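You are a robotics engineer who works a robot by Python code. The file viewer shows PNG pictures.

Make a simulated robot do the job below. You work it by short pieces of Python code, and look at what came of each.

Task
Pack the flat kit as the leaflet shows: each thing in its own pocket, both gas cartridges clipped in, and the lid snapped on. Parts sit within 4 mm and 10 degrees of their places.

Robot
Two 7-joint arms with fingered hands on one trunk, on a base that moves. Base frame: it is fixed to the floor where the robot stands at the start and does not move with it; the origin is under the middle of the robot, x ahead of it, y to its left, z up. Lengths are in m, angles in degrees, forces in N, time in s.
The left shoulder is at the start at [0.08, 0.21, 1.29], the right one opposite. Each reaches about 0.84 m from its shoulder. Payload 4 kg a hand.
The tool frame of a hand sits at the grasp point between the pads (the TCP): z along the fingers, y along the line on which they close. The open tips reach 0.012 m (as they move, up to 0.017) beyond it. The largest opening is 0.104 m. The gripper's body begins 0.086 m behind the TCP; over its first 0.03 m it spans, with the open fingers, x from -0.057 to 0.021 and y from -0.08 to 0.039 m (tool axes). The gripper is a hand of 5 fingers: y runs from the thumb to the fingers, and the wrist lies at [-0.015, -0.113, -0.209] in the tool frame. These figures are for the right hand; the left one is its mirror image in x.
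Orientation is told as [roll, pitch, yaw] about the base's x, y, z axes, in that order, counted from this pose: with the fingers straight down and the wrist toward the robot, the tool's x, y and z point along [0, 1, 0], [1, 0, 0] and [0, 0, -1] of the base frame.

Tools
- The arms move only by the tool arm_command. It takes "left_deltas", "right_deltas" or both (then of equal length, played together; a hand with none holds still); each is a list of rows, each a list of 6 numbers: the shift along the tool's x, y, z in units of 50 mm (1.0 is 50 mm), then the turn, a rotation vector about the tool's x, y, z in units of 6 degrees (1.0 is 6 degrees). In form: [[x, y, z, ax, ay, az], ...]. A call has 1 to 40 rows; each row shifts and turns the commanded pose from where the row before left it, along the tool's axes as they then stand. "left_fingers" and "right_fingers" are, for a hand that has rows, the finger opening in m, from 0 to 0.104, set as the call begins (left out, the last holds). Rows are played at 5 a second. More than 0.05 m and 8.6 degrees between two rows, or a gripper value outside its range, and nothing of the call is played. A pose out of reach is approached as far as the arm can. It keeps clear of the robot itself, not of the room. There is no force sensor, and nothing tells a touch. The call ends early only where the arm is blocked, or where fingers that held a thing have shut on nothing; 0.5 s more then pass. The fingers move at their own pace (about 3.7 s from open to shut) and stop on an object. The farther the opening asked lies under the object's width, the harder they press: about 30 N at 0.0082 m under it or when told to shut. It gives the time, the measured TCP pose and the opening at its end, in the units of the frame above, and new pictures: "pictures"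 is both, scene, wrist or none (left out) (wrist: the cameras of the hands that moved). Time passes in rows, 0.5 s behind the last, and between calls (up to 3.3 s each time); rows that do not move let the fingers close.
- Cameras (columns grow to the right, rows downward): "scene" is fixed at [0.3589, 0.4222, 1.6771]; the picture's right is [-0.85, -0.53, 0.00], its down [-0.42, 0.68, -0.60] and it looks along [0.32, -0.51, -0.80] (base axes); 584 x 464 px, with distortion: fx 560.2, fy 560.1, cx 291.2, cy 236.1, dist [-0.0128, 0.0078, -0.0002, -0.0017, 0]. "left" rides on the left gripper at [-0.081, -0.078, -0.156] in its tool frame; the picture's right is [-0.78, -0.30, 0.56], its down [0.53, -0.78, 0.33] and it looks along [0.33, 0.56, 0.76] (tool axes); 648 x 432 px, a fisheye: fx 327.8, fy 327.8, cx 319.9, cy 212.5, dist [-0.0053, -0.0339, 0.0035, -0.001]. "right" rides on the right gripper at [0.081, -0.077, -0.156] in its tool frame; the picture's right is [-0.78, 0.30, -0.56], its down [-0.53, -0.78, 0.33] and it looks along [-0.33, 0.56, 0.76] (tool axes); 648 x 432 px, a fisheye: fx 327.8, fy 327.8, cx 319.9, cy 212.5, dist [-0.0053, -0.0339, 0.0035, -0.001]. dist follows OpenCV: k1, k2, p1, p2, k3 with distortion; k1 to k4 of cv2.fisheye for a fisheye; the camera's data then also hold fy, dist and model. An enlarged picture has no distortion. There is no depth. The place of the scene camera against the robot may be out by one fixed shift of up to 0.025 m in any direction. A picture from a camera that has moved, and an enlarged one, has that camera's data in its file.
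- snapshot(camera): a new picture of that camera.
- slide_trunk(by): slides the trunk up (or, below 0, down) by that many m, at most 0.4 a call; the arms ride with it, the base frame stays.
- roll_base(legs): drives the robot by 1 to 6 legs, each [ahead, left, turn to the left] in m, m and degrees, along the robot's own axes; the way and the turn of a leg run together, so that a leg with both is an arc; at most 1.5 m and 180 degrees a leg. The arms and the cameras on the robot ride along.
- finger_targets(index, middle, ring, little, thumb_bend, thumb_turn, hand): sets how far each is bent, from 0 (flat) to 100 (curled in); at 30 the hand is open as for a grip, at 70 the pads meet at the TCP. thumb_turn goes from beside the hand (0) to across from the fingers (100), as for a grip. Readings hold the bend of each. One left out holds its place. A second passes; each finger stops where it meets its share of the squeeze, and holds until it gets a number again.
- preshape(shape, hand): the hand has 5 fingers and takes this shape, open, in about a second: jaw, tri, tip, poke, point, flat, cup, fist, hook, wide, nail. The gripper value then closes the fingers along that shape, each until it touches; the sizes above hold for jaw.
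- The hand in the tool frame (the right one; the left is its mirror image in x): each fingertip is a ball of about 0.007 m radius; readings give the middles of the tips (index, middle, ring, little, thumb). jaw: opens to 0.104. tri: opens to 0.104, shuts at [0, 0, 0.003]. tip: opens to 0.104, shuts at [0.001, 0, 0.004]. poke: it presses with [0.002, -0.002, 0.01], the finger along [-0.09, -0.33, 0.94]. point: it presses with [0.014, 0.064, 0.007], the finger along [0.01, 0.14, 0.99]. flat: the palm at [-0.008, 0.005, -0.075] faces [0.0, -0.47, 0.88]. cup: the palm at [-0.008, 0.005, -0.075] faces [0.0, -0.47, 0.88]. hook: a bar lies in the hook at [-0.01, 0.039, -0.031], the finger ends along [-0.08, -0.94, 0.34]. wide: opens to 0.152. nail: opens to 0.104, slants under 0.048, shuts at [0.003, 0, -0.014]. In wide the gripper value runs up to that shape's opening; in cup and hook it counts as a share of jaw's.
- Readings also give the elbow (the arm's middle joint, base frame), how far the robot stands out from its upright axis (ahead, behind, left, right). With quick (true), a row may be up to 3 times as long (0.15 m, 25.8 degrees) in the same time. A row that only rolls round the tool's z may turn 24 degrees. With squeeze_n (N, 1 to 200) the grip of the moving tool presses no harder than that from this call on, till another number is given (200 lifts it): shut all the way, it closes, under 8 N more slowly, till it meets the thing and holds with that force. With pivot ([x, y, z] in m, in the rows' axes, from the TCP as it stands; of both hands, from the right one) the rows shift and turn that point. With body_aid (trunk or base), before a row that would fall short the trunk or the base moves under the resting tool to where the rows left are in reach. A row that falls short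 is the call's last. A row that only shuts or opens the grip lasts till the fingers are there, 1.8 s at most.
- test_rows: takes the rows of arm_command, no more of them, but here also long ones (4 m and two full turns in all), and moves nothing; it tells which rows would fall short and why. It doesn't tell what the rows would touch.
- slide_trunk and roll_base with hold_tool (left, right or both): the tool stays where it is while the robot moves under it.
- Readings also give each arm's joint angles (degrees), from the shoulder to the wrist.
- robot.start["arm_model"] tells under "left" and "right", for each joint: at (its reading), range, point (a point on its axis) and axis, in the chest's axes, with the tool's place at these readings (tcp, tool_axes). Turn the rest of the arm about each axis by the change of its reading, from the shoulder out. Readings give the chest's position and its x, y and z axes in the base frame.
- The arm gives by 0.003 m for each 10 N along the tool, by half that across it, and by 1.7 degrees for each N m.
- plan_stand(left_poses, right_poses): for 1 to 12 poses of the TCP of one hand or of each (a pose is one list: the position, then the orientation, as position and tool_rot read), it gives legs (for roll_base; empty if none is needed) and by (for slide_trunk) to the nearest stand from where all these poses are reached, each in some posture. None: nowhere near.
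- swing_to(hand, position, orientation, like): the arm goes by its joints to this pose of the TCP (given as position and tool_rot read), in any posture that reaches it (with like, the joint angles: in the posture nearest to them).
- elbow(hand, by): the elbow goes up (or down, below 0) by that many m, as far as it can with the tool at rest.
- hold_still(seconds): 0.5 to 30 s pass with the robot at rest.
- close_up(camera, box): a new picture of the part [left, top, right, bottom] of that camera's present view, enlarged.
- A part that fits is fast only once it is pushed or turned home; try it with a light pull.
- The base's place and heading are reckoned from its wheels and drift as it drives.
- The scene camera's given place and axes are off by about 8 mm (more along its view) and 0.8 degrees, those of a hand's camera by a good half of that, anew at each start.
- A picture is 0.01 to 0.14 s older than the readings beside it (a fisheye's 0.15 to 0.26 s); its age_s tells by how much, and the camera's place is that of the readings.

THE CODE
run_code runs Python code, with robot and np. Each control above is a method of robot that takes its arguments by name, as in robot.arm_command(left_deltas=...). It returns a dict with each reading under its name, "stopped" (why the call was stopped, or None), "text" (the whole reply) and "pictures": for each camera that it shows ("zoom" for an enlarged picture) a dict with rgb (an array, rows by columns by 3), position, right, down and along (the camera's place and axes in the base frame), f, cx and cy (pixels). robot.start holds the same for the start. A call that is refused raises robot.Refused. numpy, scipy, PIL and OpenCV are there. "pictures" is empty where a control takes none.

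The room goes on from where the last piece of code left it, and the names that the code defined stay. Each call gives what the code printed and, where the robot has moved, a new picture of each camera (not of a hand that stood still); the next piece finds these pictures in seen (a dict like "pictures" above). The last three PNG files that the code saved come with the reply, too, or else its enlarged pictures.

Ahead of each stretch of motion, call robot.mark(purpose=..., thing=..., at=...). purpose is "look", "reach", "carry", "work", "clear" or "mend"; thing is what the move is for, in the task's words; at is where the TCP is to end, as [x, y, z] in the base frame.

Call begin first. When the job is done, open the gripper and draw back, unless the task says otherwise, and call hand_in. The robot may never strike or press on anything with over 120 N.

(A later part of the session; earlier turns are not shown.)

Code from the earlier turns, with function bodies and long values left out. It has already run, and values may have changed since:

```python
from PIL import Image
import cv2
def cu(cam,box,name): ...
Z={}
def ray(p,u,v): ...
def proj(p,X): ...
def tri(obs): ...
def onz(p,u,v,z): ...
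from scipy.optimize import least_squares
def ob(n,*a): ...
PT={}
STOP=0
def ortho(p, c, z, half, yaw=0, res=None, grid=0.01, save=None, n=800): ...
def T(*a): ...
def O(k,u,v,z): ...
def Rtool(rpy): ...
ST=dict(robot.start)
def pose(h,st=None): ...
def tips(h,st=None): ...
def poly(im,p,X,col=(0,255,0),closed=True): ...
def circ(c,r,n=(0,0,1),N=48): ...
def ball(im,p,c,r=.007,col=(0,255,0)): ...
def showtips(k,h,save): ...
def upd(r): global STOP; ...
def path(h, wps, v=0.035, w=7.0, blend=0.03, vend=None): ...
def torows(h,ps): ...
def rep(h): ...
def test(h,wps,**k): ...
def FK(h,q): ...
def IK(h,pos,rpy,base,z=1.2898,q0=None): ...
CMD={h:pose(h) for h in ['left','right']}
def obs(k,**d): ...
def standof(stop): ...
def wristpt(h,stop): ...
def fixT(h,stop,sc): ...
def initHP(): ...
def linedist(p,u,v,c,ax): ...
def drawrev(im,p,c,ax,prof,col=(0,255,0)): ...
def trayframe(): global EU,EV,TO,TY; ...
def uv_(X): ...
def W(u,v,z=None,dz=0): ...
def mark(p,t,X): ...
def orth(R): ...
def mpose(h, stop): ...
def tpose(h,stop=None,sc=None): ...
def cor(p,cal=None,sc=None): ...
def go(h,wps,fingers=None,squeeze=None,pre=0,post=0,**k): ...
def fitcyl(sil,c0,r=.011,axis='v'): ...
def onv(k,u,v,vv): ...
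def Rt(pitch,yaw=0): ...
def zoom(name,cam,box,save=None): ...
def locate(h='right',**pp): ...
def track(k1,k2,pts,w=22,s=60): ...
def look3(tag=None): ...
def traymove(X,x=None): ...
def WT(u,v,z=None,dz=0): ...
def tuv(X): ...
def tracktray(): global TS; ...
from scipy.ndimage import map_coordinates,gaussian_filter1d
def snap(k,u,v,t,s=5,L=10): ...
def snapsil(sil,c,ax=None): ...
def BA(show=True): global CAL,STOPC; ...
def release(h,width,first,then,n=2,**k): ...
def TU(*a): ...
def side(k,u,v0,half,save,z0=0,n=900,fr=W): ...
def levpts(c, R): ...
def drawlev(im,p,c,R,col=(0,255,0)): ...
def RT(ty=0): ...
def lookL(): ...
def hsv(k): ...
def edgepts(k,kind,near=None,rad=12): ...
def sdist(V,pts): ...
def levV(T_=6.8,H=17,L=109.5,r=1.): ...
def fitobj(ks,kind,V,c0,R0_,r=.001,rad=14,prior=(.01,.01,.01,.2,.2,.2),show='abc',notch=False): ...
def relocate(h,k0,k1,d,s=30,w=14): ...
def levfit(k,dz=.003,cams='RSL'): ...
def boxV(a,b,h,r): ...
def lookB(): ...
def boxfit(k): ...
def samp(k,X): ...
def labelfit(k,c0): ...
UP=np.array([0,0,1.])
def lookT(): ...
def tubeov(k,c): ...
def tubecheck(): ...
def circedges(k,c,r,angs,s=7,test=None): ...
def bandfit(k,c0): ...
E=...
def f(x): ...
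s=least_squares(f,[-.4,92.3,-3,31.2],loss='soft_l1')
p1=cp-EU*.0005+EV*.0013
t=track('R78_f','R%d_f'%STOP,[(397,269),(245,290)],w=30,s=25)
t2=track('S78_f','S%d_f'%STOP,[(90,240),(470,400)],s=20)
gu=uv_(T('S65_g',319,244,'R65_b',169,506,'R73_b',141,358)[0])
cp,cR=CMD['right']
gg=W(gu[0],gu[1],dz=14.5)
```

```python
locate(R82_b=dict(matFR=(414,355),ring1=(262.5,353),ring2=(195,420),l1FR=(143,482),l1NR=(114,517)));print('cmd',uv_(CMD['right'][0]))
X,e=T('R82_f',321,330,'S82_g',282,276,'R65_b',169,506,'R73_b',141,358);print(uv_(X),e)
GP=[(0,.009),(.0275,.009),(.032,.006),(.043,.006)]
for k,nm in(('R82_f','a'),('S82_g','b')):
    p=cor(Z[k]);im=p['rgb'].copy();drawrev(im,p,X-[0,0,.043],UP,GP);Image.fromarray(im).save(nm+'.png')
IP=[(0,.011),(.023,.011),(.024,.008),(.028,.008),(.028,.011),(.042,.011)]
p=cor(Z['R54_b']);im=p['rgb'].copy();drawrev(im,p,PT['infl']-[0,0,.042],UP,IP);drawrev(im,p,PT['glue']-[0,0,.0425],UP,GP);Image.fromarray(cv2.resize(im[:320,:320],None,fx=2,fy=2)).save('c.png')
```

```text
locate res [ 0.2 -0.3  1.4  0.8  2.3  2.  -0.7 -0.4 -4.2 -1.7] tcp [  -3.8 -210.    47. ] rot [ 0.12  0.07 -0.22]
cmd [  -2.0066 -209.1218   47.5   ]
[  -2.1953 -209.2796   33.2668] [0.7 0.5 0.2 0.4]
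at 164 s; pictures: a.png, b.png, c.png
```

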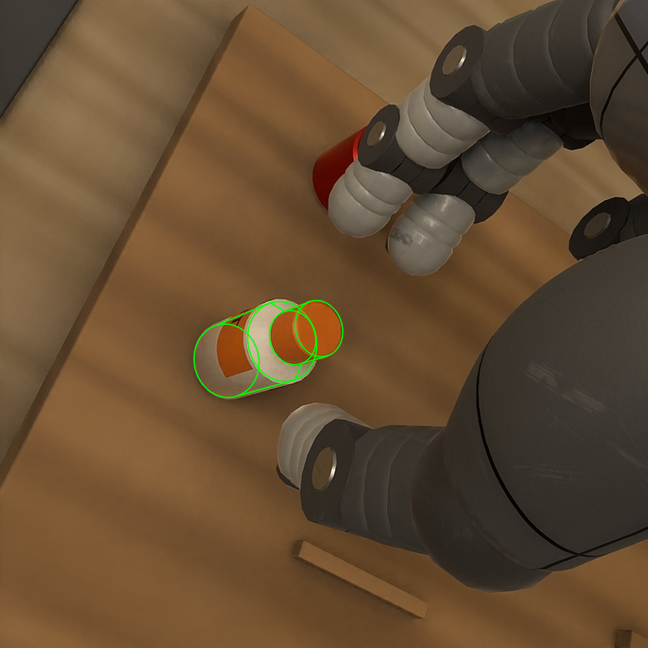

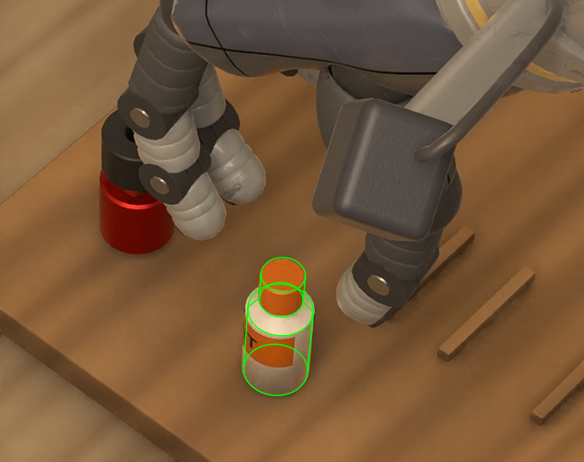

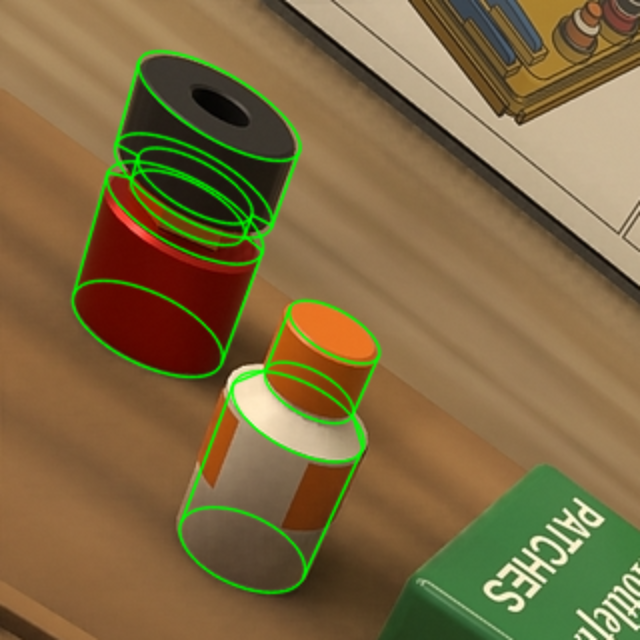

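```python
gg=W(-2.2,-208.8,dz=14.5)
go('right',[(gg+[0,0,.018],Rt(0,18)),(gg,Rt(0,20))],v=0.008,fingers=0.031,blend=.002,post=1)
zoom('Sg0','scene',[280,185,365,255],'c')
go('right',[],fingers=0.0,squeeze=8,post=2);print(STOP)
zoom('Rg','right',[215,165,415,365],'a');zoom('Sg','scene',[280,185,365,255],'b');
```

```text
right t 165.7 pos [ 0.6377 -0.1463  0.8595] rot [-0.2, 0.2, 10.5] err mm [ 1.6 -1.9 -0.1] w 0.0301 q [2.3, -4.4, 7.4, 105.5, 13.5, -66.4, -21.8]
  tips [[0.0097, 0.0231, 0.0045], [-0.0085, 0.0228, 0.004], [-0.0242, -0.0067, -0.0547], [-0.0354, -0.0079, -0.0617], [0.0003, -0.0231, 0.0028]] [57.0, 58.0, 95.0, 96.0, 58.0, 100.0]
right t 167.6 pos [ 0.6376 -0.1464  0.8595] rot [-0.2, 0.2, 10.5] err mm [ 1.5 -2.  -0.1] w 0.0116 q [2.3, -4.4, 7.4, 105.5, 13.5, -66.4, -21.8]
  tips [[0.0081, 0.0131, 0.0042], [-0.0092, 0.0112, 0.0035], [-0.0246, -0.0071, -0.0621], [-0.0353, -0.0074, -0.0678], [-0.0007, -0.0146, 0.0035]] [65.0, 67.0, 100.0, 100.0, 65.0, 100.0]
84
at 168 s; pictures: scene, right, c.png, a.png, b.png
```

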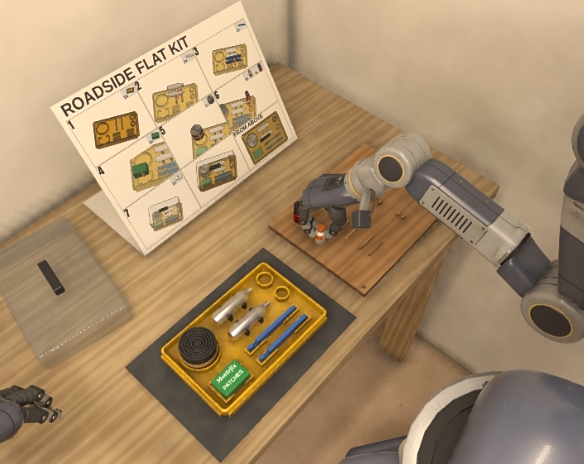

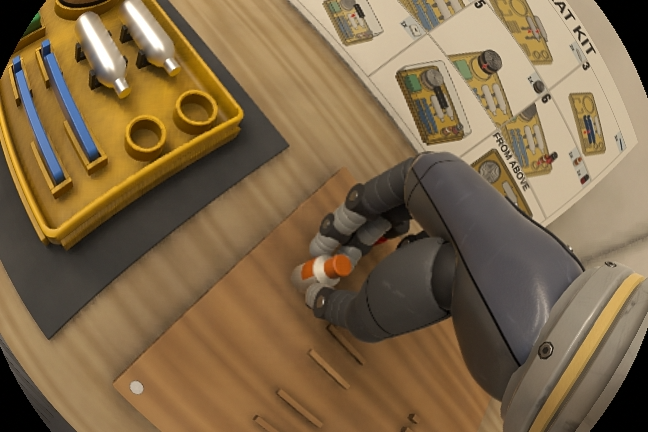

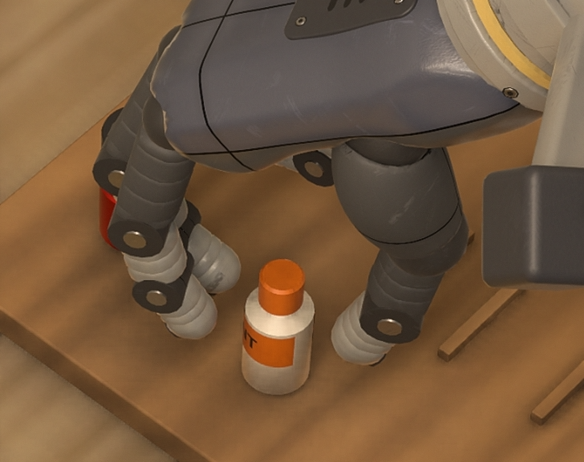

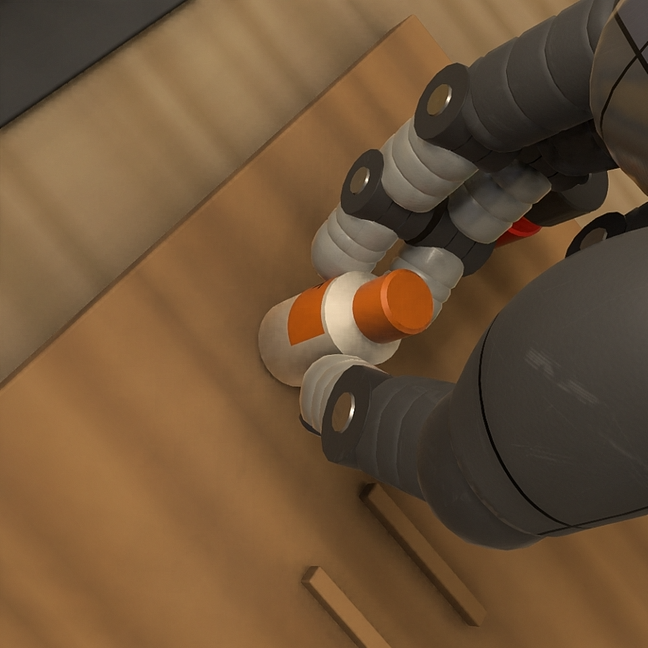

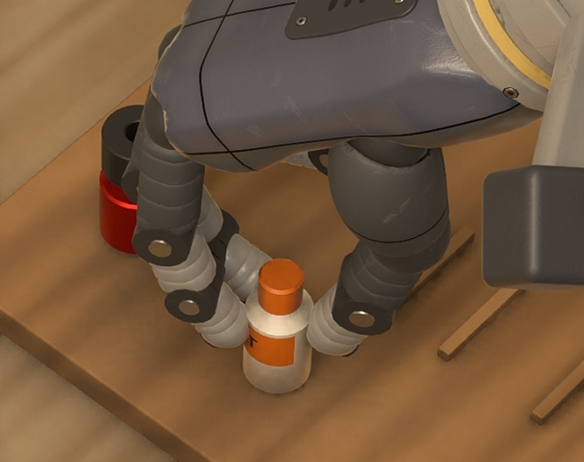

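```python
r2=tuv(PT['ring2']);print(r2)
mark('carry','glue bottle',WT(r2[0],r2[1],dz=10))
go('right',[(gg+[0,0,.036],Rt(0,20)),(WT(r2[0],r2[1],dz=50),Rt(0,20)),(WT(r2[0],r2[1],dz=28),Rt(0,20))],v=0.018,blend=.018,post=3);print(STOP)
def lookG():
    zoom('R%d_f'%STOP,'right',[205,175,405,375],'a');zoom('S%d_f'%STOP,'scene',[235,245,320,320],'b');zoom('L%d_f'%STOP,'left',[320,0,410,60],'c')
lookG()
```

```text
[-22.0332 -75.8203  -3.4904]
right t 171.1 pos [ 0.6344 -0.0109  0.8725] rot [-0.2, -0.1, 10.4] err mm [ 1.3 -1.1 -0.6] w 0.0108 q [-12.0, -2.1, -8.5, 105.8, -6.9, -67.0, 10.3]
  tips [[0.0093, 0.0126, 0.0037], [-0.0092, 0.011, 0.0043], [-0.0247, -0.0047, -0.0663], [-0.0368, -0.0066, -0.0693], [-0.0007, -0.0146, 0.0035]] [66.0, 67.0, 100.0, 100.0, 65.0, 100.0]
85
at 171 s; pictures: scene, right, a.png, b.png, c.png
```

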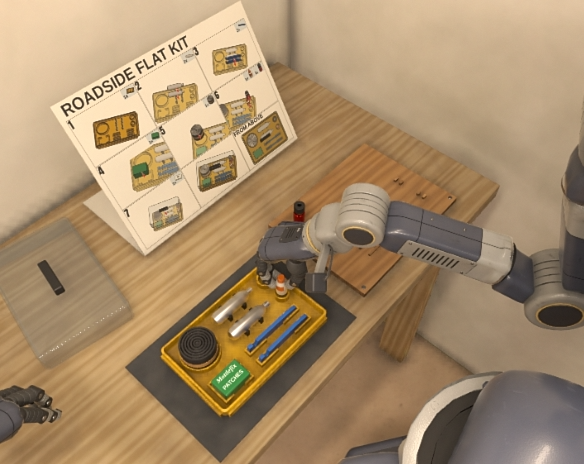

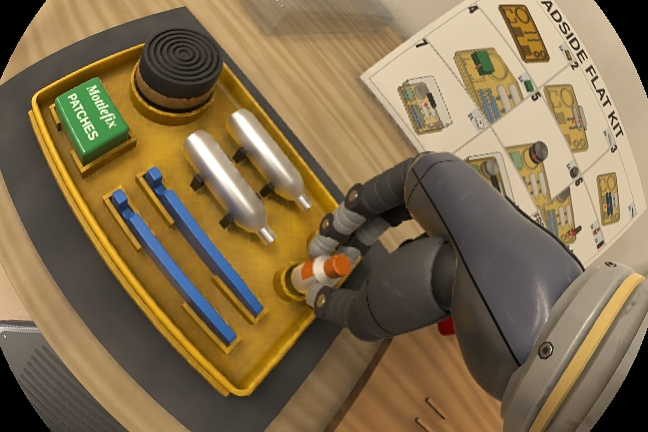

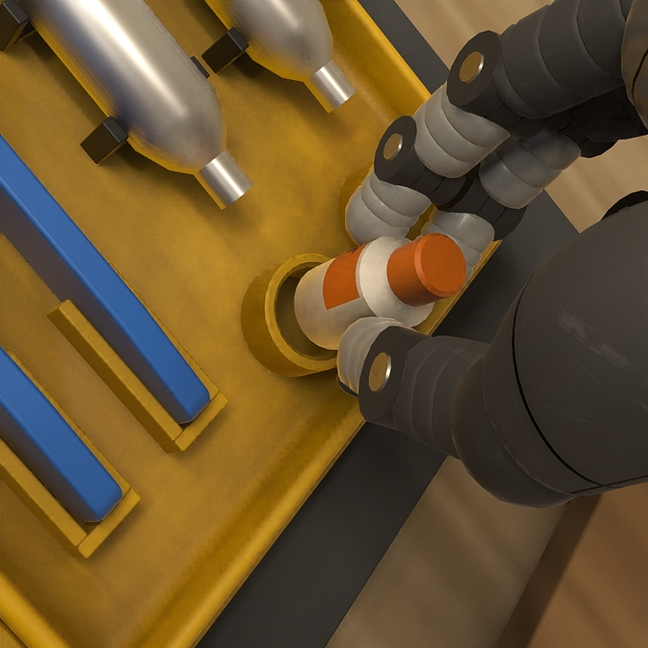

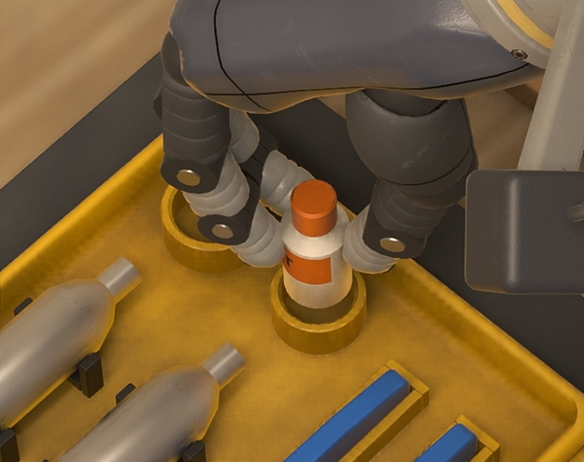

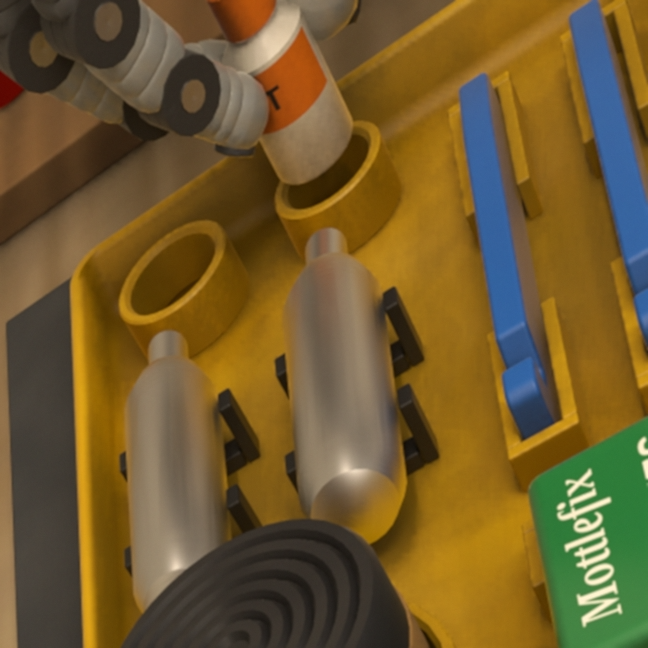

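```python
dR=dict(l1FR=(228,401),l1NR=(182,451),l2FR=(141,498),l2NR=(86,558),c2RN=(117,131),c1RN=(239,38))
dL=dict(ring1=(174,274),c2RN=(389,292),c2LN=(403,390),c1RN=(223,393),l1FL=(509,456),l1NL=(579,421),matFR=(6,322),l1NR=(509,69))
locate(R85_f=dR);locate('left',L85_f=dL);print('cmd',tuv(CMD['right'][0]),'tcp',tuv(tpose('right')[0]))
def fitrev(pts,prof,c0):
    ps={k:cor(Z[k]) for k in pts}
    def V(x):
        n=UP+EU*x[3]+EV*x[4];n/=np.linalg.norm(n);return np.concatenate([circ(c0+x[:3]+s*n,r,n,N=72) for s,r in prof])
    x=np.zeros(5);E={k:np.array(v,float) for k,v in pts.items()}
    for it in range(2):
        s=least_squares(lambda x:np.concatenate([sdist(proj(ps[k],V(x)),E[k]) for k in E]),x,x_scale=[.001]*3+[.02]*2,loss='soft_l1');x=s.x
        if it==0:
            for k in E:
                uv=proj(ps[k],V(x));g=np.stack([sdist(uv,E[k]+d)-sdist(uv,E[k]-d) for d in np.eye(2)*.5],1)
                E[k]=np.array([snap(k,u,v,(-n[1],n[0]),s=3,L=3) for (u,v),n in zip(E[k],g)])
    print('base',tuv(c0+x[:3]),'tilt',np.degrees(x[3:]),'res',s.fun.round(1))
    n=UP+EU*x[3]+EV*x[4]
    for k,nm in zip(pts,'abc'):
        im=Z[k]['rgb'].copy();drawrev(im,ps[k],c0+x[:3],n/np.linalg.norm(n),prof)
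        for rn,r in(('ring1',.0147),('ring2',.0132)): poly(im,ps[k],circ(PT[rn],r),(255,0,255))
        Image.fromarray(im).save(nm+'.png')
    return c0+x[:3]
GP=[(0,.0088),(.0008,.0094),(.0275,.0094),(.032,.006),(.0412,.006),(.042,.0053)]
b=fitrev({'R85_f':[(297,290),(294,305),(300,328),(315,343),(315,267),(345,252),(466,262),(452,239),(432,234),(458,290)],'S85_f':[(284,285),(292,299),(317,308),(343,298),(352,283),(314,180),(292,197),(337,197)],'L85_f':[(270,160),(345,107),(325,65),(282,179),(300,184),(330,167),(350,135)]},GP,WT(-22,-76,dz=3))
P,R=tpose('right');inh=R.T@(b-P)
```

```text
locate res [ 0.7 -0.3  0.1  0.6  0.2  0.  -0.2 -0.1 -0.6 -1.3 -0.3  1.2] tcp [-27.7 -76.9  26.9] rot [-0.03  0.11  0.04]
locate res [-1.4 -4.5  0.3  1.2  0.7  0.4  0.9  1.   0.2  0.8 -0.2 -2.1 -0.1 -0.4 -0.5  0.6] tcp [ -1.9 361.2 115.1] rot [-0.1  -0.02 -0.11]
cmd [-22.0332 -75.8203  28.    ] tcp [-22.2159 -76.1337  26.9436]
base [-21.5844 -76.102    1.4397] tilt [2.3737 0.1147] res [-0.  -0.1  0.1  0.3  0.3  2.  -0.2  0.7  1.5  1.4 -0.3 -1.2 -0.8 -0.1  0.4 -0.1 -1.4  0.1  1.2  0.7  2.1  0.9  0.2  0.6  0.2]
at 171 s; pictures: a.png, b.png, c.png
```

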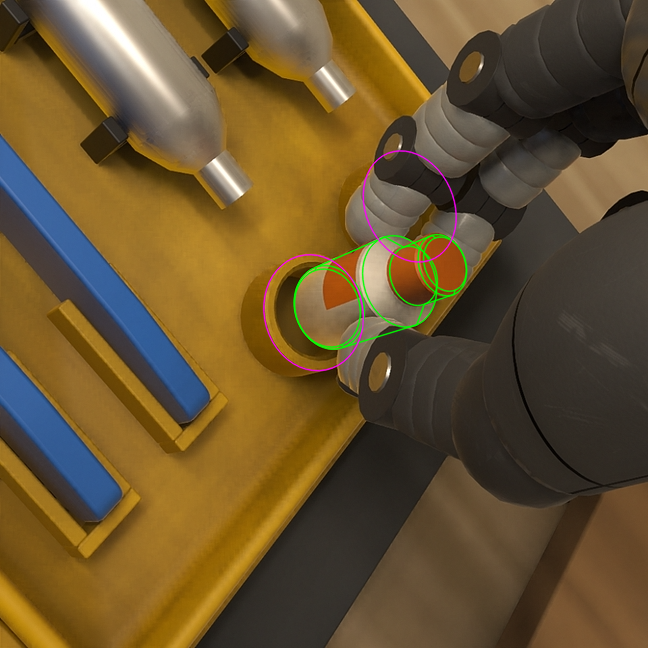

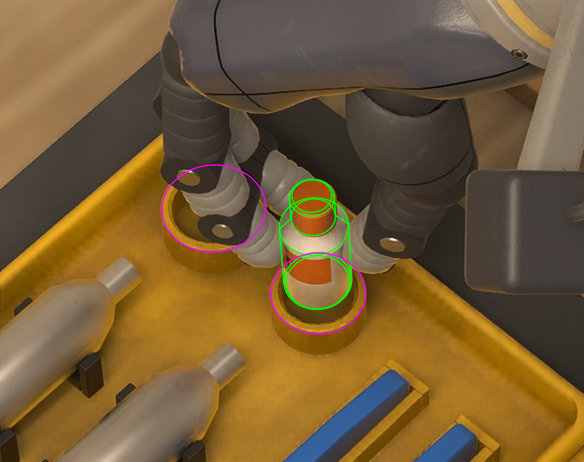

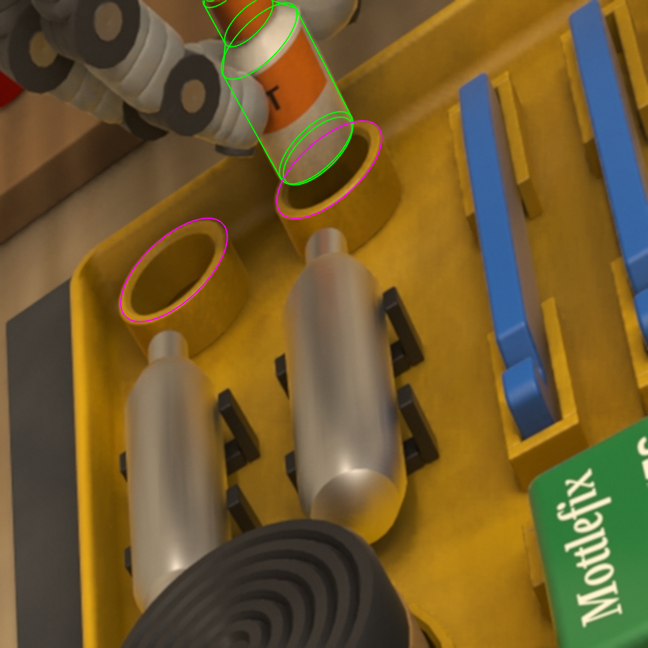

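```python
def where(k0,d,s=60):
    k='R%d_f'%STOP;relocate('right',k0,k,d,s=s);P,R=tpose('right');return tuv(P+R@inh)
cp,cR=CMD['right']
go('right',[(cp-EU*.0008+EV*.0002+[0,0,-.0032],cR)],v=0.003,post=1);lookG()
w_=where('R85_f',dR);print(w_)
e=np.array([r2[0]-.2,r2[1]])-w_[:2];assert np.abs(e).max()<1.6
p1=CMD['right'][0]+(EU*e[0]+EV*e[1])/1000*.8
go('right',[(p1,cR),(p1+[0,0,-.006],cR)],v=0.003,blend=.0003,post=1);lookG()
t=track('R85_f','R%d_f'%STOP,[(430,265)],w=25,s=25);w_=where('R85_f',dR);print(t,w_)
if max(abs(t[0][0]),abs(t[0][1]))<2:
    go('right',[(CMD['right'][0]+[0,0,(-14.3-w_[2])/1000],cR)],v=0.004,post=2);lookG();print(track('R85_f','R%d_f'%STOP,[(430,265)],w=25,s=25),track('S85_f','S%d_f'%STOP,[(400,380),(230,360)],s=20))
print(STOP)
```

```text
right t 172.1 pos [ 0.6325 -0.0087  0.8684] rot [-0.2, -0.1, 10.4] err mm [ 0.1  0.8 -1.5] w 0.0108 q [-12.1, -2.5, -8.6, 105.5, -7.1, -66.3, 10.6]
  tips [[0.0093, 0.0126, 0.0037], [-0.0092, 0.011, 0.0043], [-0.0247, -0.0047, -0.0663], [-0.0368, -0.0066, -0.0693], [-0.0007, -0.0146, 0.0035]] [66.0, 67.0, 100.0, 100.0, 65.0, 100.0]
locate res [ 0.7 -0.1  0.1  0.8  0.  -0.1 -0.1 -0.1 -0.7 -1.6 -0.1  1.2] tcp [-29.  -76.6  24.2] rot [-0.07  0.08 -0.  ]
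[-22.9451 -75.8184  -1.2893]
right t 173.4 pos [ 0.6338 -0.0108  0.8633] rot [-0.2, -0.1, 10.4] err mm [ 0.9 -1.2 -0.6] w 0.0109 q [-11.9, -2.6, -8.5, 104.5, -7.0, -65.2, 10.5]
  tips [[0.0093, 0.0126, 0.0037], [-0.0092, 0.011, 0.0043], [-0.0247, -0.0047, -0.0663], [-0.0368, -0.0066, -0.0693], [0.0002, -0.0149, 0.0029]] [66.0, 67.0, 100.0, 100.0, 65.0, 100.0]
locate res [ 0.6 -0.1  0.2  0.7  0.2 -0.1 -0.1 -0.1 -0.7 -1.5 -0.4  1.2] tcp [-27.8 -77.   18.4] rot [-0.05  0.1   0.07]
[(0.8, 2.0, 0.97)] [-21.7306 -76.2123  -7.076 ]
87
at 173 s; pictures: scene, right, a.png, b.png, c.png
```

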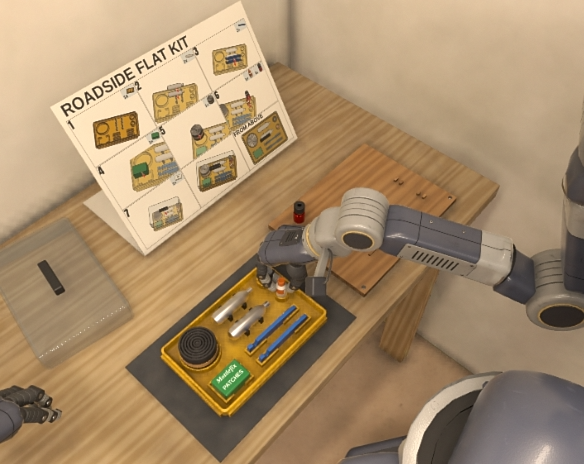

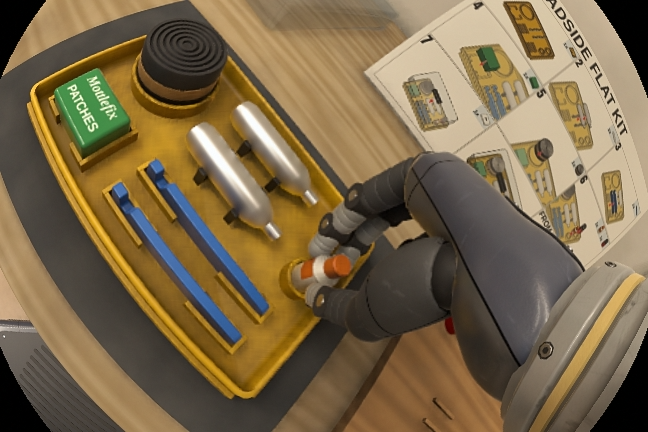

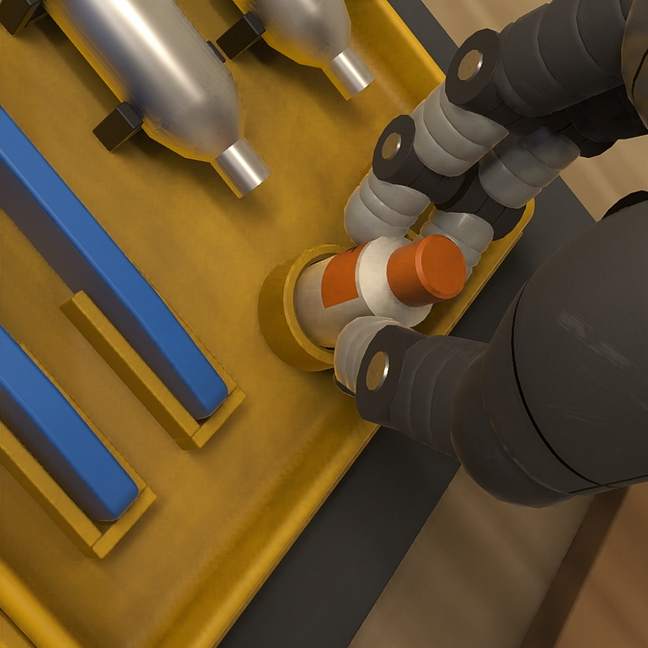

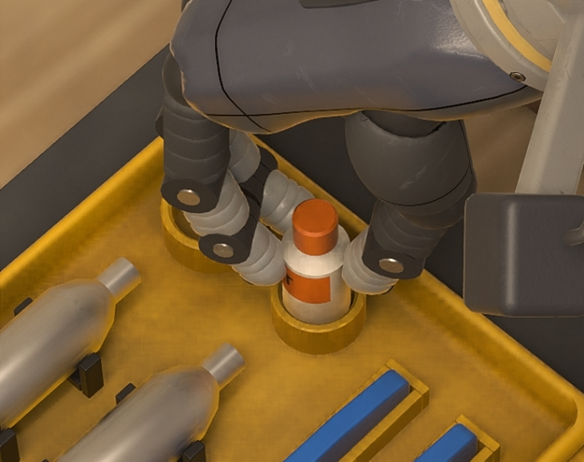

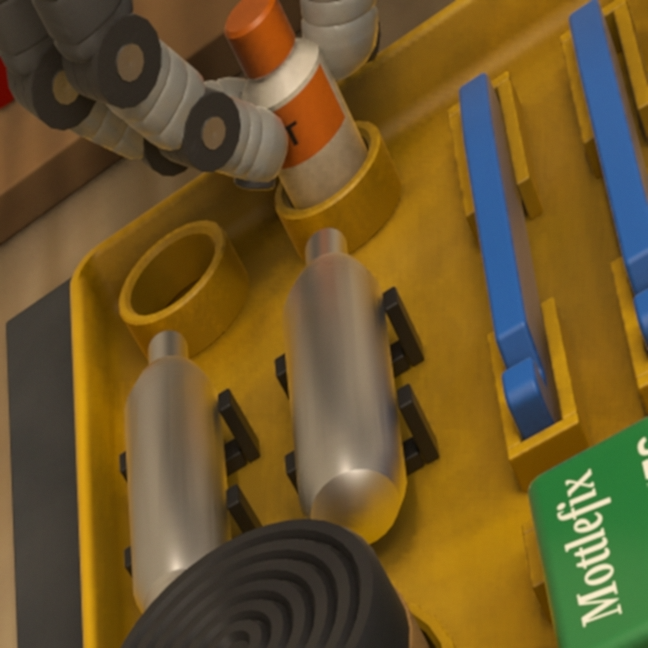

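```python
cp,cR=CMD['right'];p1=cp+[0,0,-.007]
go('right',[(p1,cR)],v=0.004)
mark('clear','glue bottle',p1+[0,0,.04])
release('right',0.028,(p1,cR),[(p1+[0,0,.038],cR)],n=3,v=0.011)
zoom('S89_g','scene',[280,195,355,255]);t=track('S65_g','S89_g',[(151,76),(150,190)]);print(t)
lookG()
```

```text
right t 174.5 pos [ 0.634  -0.0099  0.8549] rot [-0.2, -0.1, 10.4] err mm [ 1.1 -0.3 -2. ] w 0.0109 q [-11.9, -3.1, -8.4, 103.3, -7.0, -63.5, 10.5]
  tips [[0.0093, 0.0126, 0.0037], [-0.0092, 0.011, 0.0043], [-0.0247, -0.0047, -0.0663], [-0.0368, -0.0066, -0.0693], [0.0002, -0.0149, 0.0029]] [66.0, 67.0, 100.0, 100.0, 65.0, 100.0]
right t 177.4 pos [ 0.6333 -0.0098  0.8925] rot [-0.2, -0.2, 10.4] err mm [ 0.4 -0.2 -2.4] w 0.0258 q [-12.1, -0.7, -8.7, 109.0, -6.7, -71.5, 10.1]
  tips [[0.0093, 0.0211, 0.0035], [-0.0091, 0.0211, 0.0042], [-0.025, -0.0071, -0.0558], [-0.0358, -0.0072, -0.0615], [-0.0004, -0.0217, 0.0029]] [59.0, 59.0, 95.0, 96.0, 61.0, 100.0]
[(0.1, -0.0, 0.99), (-42.7, -60.9, 0.34)]
at 177 s; pictures: scene, right, a.png, b.png, c.png
```

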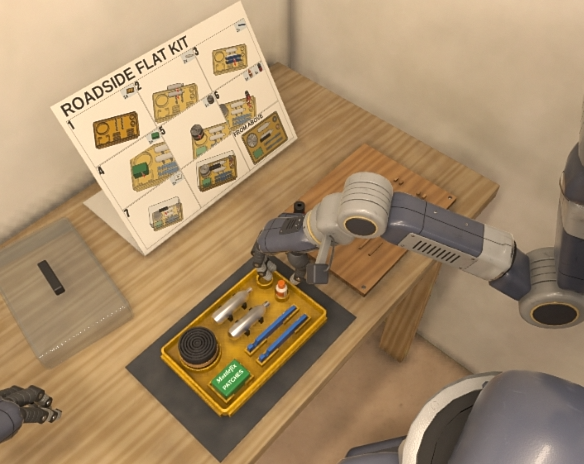

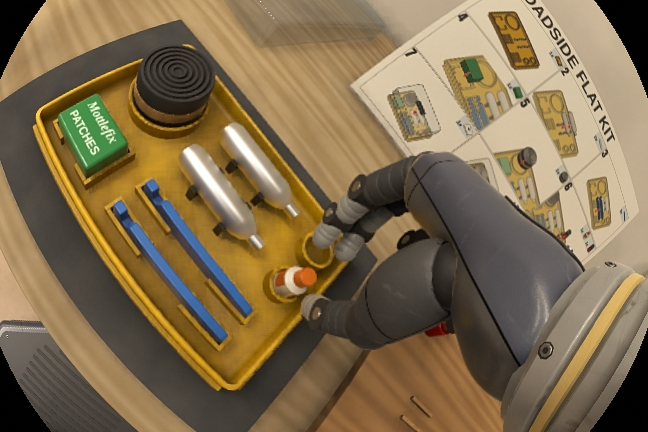

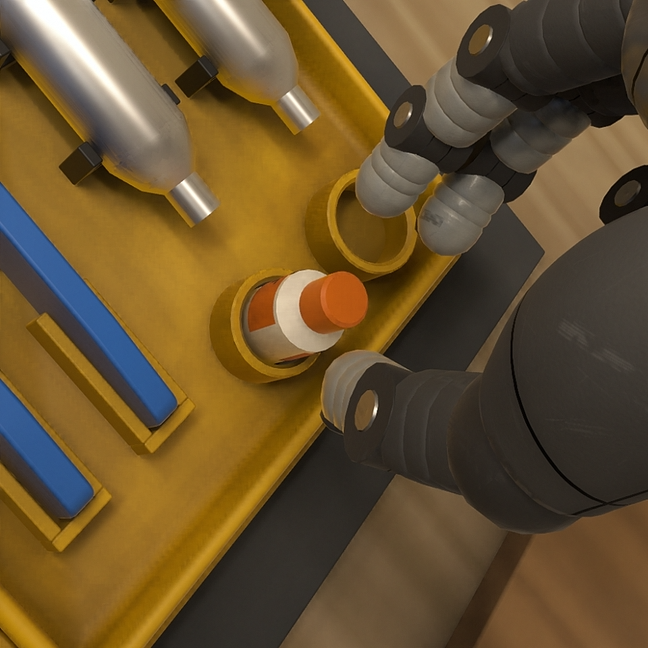

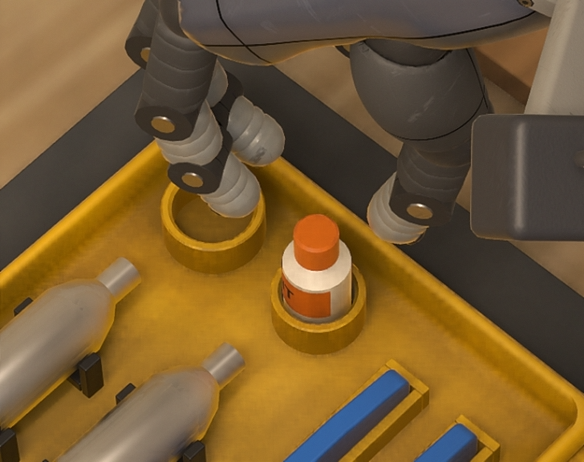

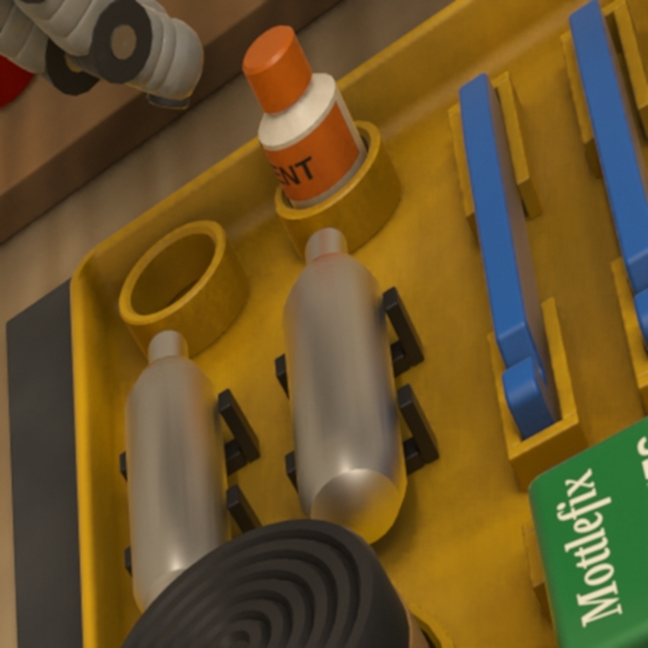

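```python
gi=W(61.0,-222.2,dz=28.7)
mark('reach','inflator head',gi)
go('right',[(W(0,-115,dz=58),Rt(0,20)),(gi+[0,0,.029],Rt(0,20)),(gi+[0,0,.019],Rt(0,20))],fingers=0.036,v=0.025,blend=.02,post=3);print(STOP)
zoom('R%d_f'%STOP,'right',[215,165,415,365],'a');zoom('R%d_b'%STOP,'right',[60,60,400,320],'b');zoom('S%d_g'%STOP,'scene',[260,165,345,235],'c');
```

```text
right t 180.1 pos [ 0.6981 -0.1675  0.8929] rot [-0.1, -0.1, 10.5] err mm [1.9 0.6 0.1] w 0.0326 q [6.3, 9.8, 7.1, 98.1, 13.7, -73.5, -24.1]
  tips [[0.0094, 0.0256, 0.0044], [-0.009, 0.0255, 0.0042], [-0.025, -0.0071, -0.0558], [-0.0358, -0.0072, -0.0615], [-0.0013, -0.0265, 0.0032]] [56.0, 56.0, 95.0, 96.0, 58.0, 100.0]
90
at 180 s; pictures: scene, right, a.png, b.png, c.png
```

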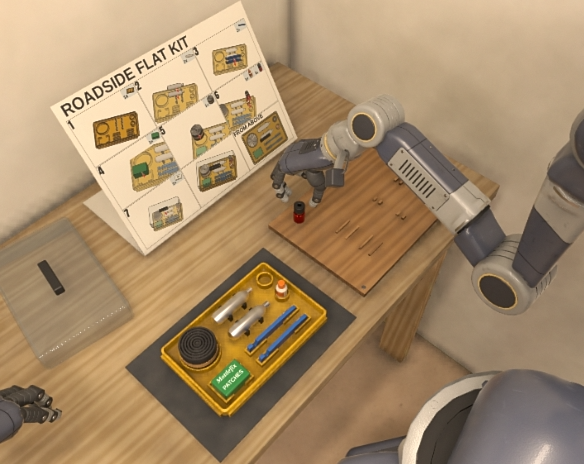

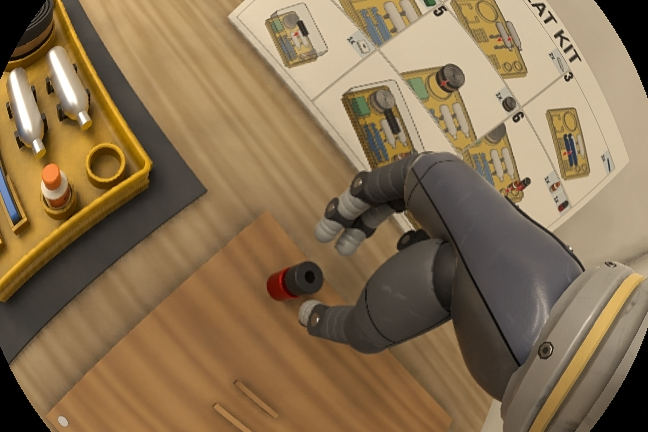

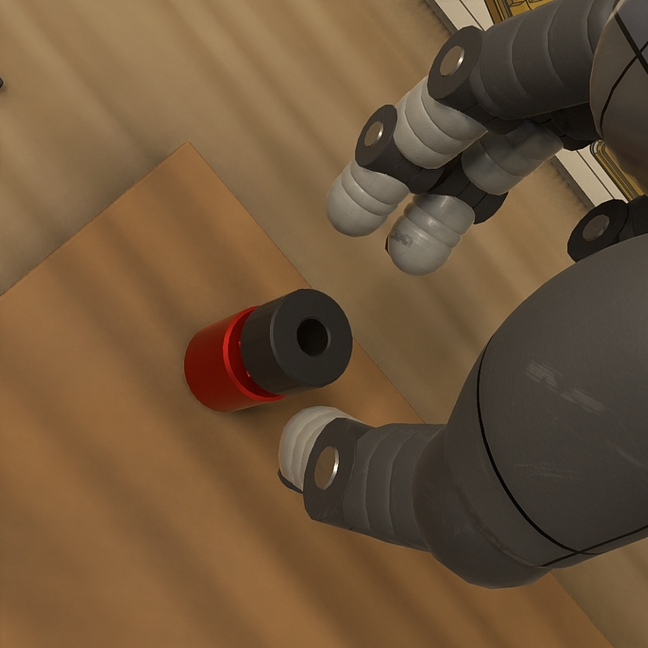

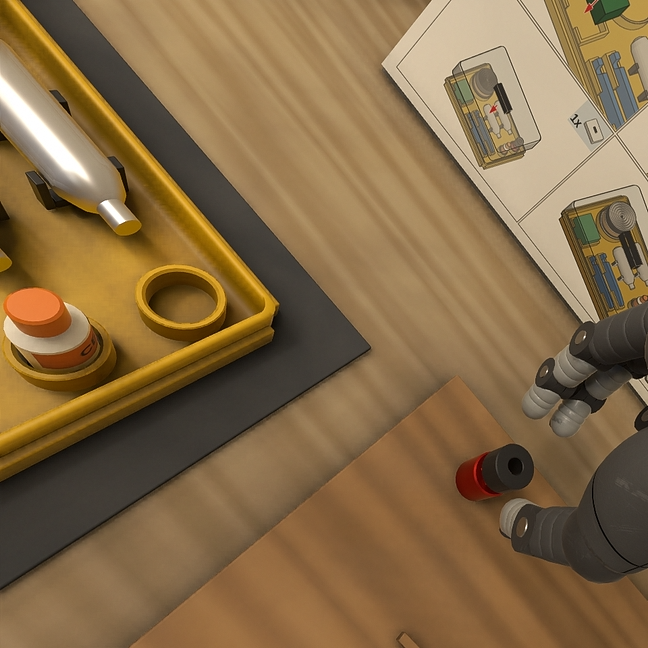

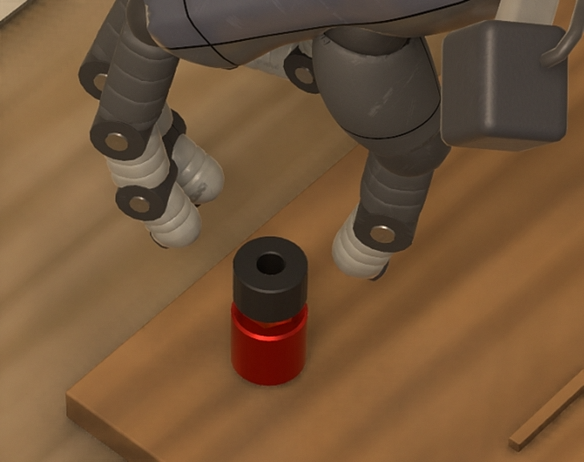

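```python
locate(R90_f=dict(infl=(312,337),boardFL=(188,141)),R90_b=dict(matFR=(371,349),ring1=(181.5,297)))
P,R=tpose('right');want=PT['infl']-R[:,1]*.0006;want[2]=TO[2]+.0283;d=want-P;print(d*1000);assert np.abs(d[:2]).max()<.004
gi=CMD['right'][0]+d
go('right',[(gi+[0,0,.013],Rt(0,20)),(gi,Rt(0,20))],v=0.007,blend=.002)
go('right',[],fingers=0.0,squeeze=9,post=2);print(STOP)
zoom('Rg','right',[215,165,415,365],'a');zoom('Sg','scene',[260,165,345,235],'b');
```

```text
locate res [ 0.9 -0.3 -1.3  1.6  0.4 -1.6  0.  -0.3] tcp [  61.6 -222.6   47.4] rot [-0.03  0.18 -0.02]
[ -0.7489   0.3363 -19.1256]
right t 181.6 pos [ 0.6966 -0.168   0.8724] rot [-0.1, -0.1, 10.4] err mm [ 1.2 -0.3 -1.3] w 0.0326 q [6.3, 8.2, 7.1, 95.8, 14.1, -69.9, -25.1]
  tips [[0.0094, 0.0256, 0.0044], [-0.009, 0.0255, 0.0042], [-0.025, -0.0071, -0.0558], [-0.0358, -0.0072, -0.0615], [-0.0013, -0.0265, 0.0032]] [56.0, 56.0, 95.0, 96.0, 58.0, 100.0]
right t 183.3 pos [ 0.6966 -0.168   0.8724] rot [-0.1, -0.1, 10.4] err mm [ 1.2 -0.3 -1.3] w 0.0129 q [6.3, 8.2, 7.1, 95.8, 14.1, -69.9, -25.0]
  tips [[0.0083, 0.0145, 0.0033], [-0.0076, 0.0134, 0.0034], [-0.0249, -0.0069, -0.062], [-0.0363, -0.0068, -0.0676], [0.0001, -0.0137, 0.0027]] [63.0, 65.0, 100.0, 100.0, 65.0, 100.0]
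92
at 183 s; pictures: scene, right, a.png, b.png
```

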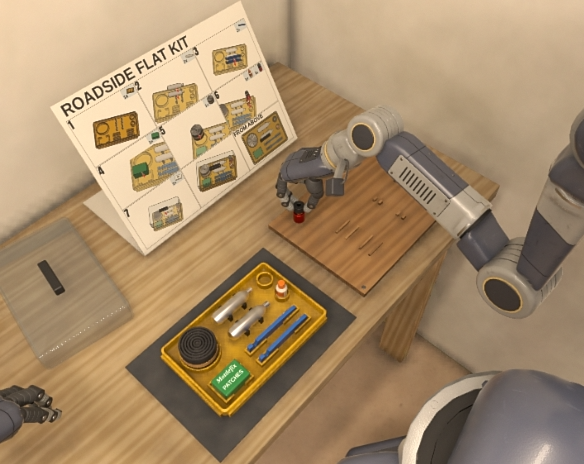

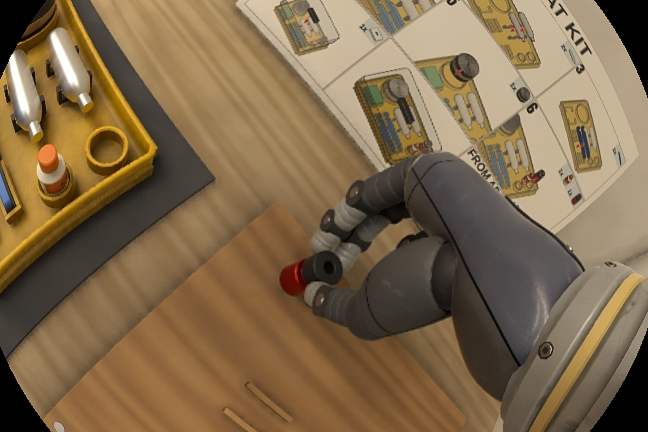

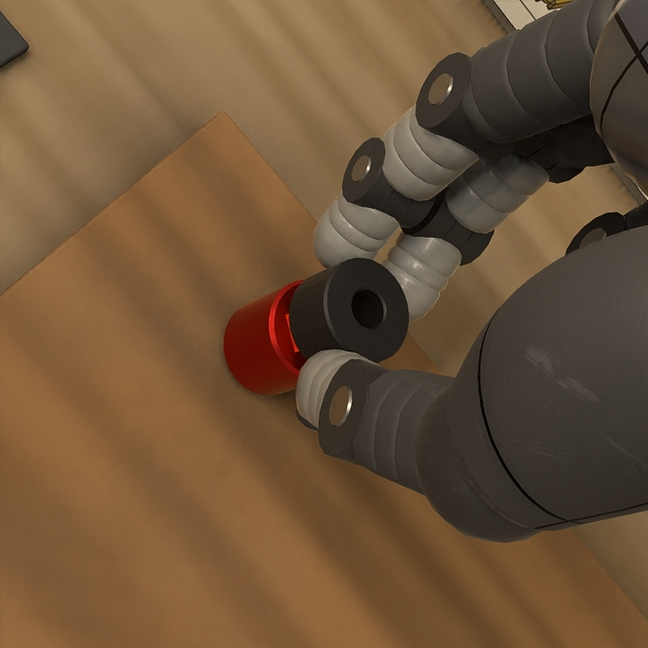

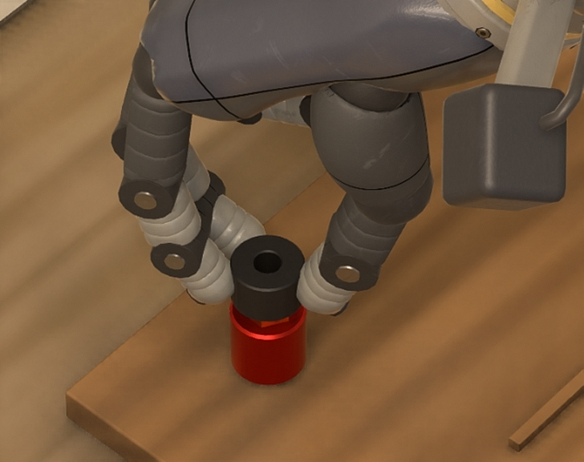

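```python
r1=tuv(PT['ring1']);print(r1)
mark('carry','inflator head',WT(r1[0],r1[1],dz=23))
go('right',[(gi+[0,0,.032],Rt(0,20)),(WT(r1[0],r1[1],dz=60),Rt(0,28)),(WT(r1[0]-.5,r1[1],dz=41.5),Rt(0,28))],v=0.018,blend=.016,post=3);print(STOP)
def lookG():
    zoom('R%d_f'%STOP,'right',[205,175,405,375],'a');zoom('S%d_f'%STOP,'scene',[225,235,310,310],'b');zoom('L%d_f'%STOP,'left',[312,0,402,60],'c')
lookG()
```

```text
[ 18.781  -75.9153  -3.1228]
right t 186.8 pos [ 0.6729 -0.0181  0.8843] rot [-0.1, 0.1, 18.6] err mm [ 0.2 -0.9 -2.3] w 0.0132 q [-8.8, 6.1, -5.0, 100.7, 3.5, -69.8, -4.9]
  tips [[0.0083, 0.0145, 0.0033], [-0.0095, 0.0126, 0.0044], [-0.025, -0.0046, -0.0657], [-0.0365, -0.0053, -0.0716], [0.0001, -0.0137, 0.0027]] [63.0, 65.0, 100.0, 100.0, 65.0, 100.0]
93
at 187 s; pictures: scene, right, a.png, b.png, c.png
```

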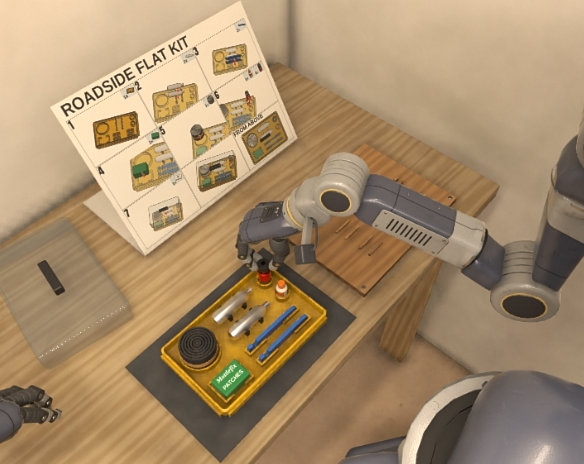

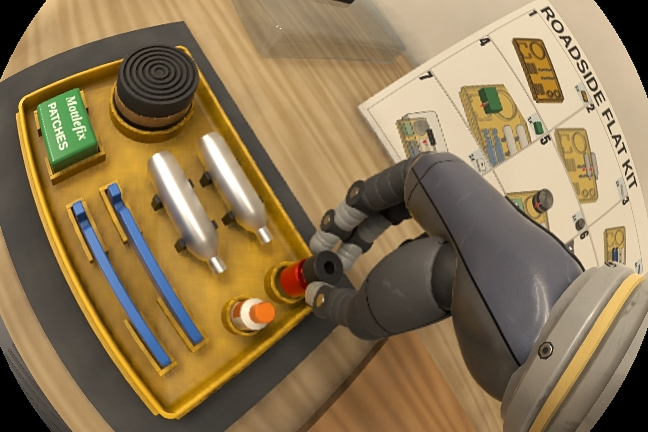

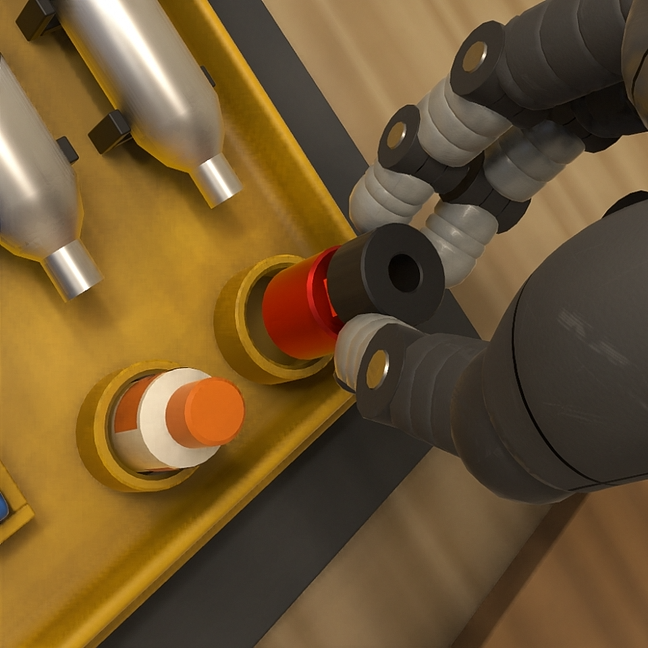

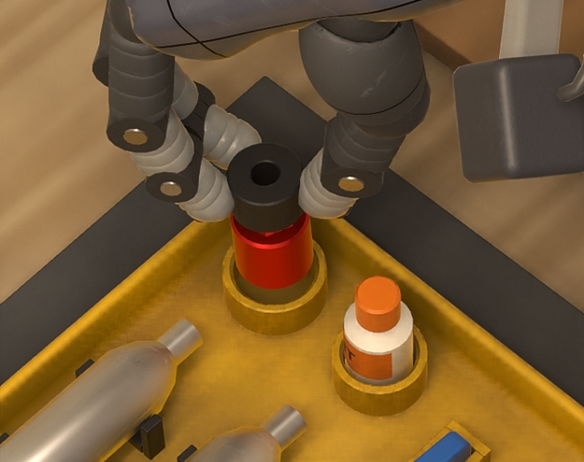

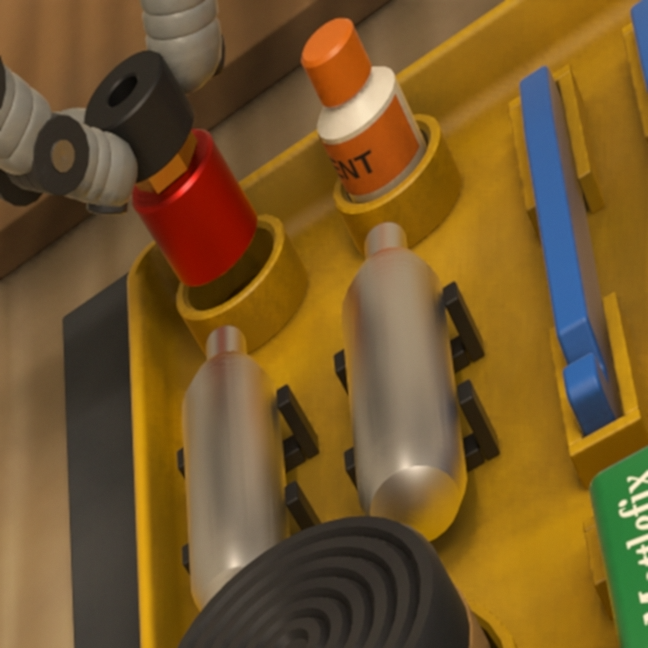

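```python
dR=dict(l1FR=(35,517),c1RN=(119,122),c2RF=(70,148))
dL=dict(c2RN=(449,286),c2LN=(463,385),c1RN=(283,390),l1FL=(570,453),l1NL=(641,418),matFR=(62,319),l1NR=(569,64))
locate(R93_f=dR);locate('left',L93_f=dL);print('cmd',tuv(CMD['right'][0]),'tcp',tuv(tpose('right')[0]))
IP=[(0,.0102),(.0008,.011),(.023,.011),(.0412,.011),(.042,.0103)]
b=fitrev({'R93_f':[(262,310),(268,285),(285,268),(268,335),(285,353),(305,359),(310,257),(395,223),(425,236),(445,275),(432,312)],'S93_f':[(236,262),(248,281),(275,289),(302,280),(313,258),(232,235),(265,143),(240,152),(290,152)],'L93_f':[(150,232),(175,272),(195,286),(225,274),(248,248),(256,220),(235,177),(148,51),(120,63),(92,95)]},IP,WT(19,-76,dz=3))
P,R=tpose('right');inh=R.T@(b-P)
```

```text
locate res [ 0.2 -0.5  1.6 -0.2 -2.4  0.9] tcp [ 13.  -78.   38.6] rot [-0.05  0.05  0.05]
locate res [ 0.1  2.7  0.9  1.4 -0.5  0.2  0.3  0.2 -0.5 -3.  -0.  -1.4 -0.1 -0.5] tcp [ -1.3 361.3 115.3] rot [-0.09  0.03 -0.19]
cmd [ 18.281  -75.9153  41.5   ] tcp [ 18.4378 -76.6255  38.5502]
base [ 19.4278 -76.0335   1.7717] tilt [0.3952 1.4258] res [ 1.1  1.3  0.6  0.7  0.4 -0.4  0.8 -1.4 -0.9 -1.1 -2.6 -1.5 -1.8 -1.5 -0.6  1.2 -0.6  1.2  1.4  0.1 -0.1  0.1  0.1 -0.3 -0.9 -0.6 -1.6 -1.2  0.3  0.7]
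at 187 s; pictures: a.png, b.png, c.png
```

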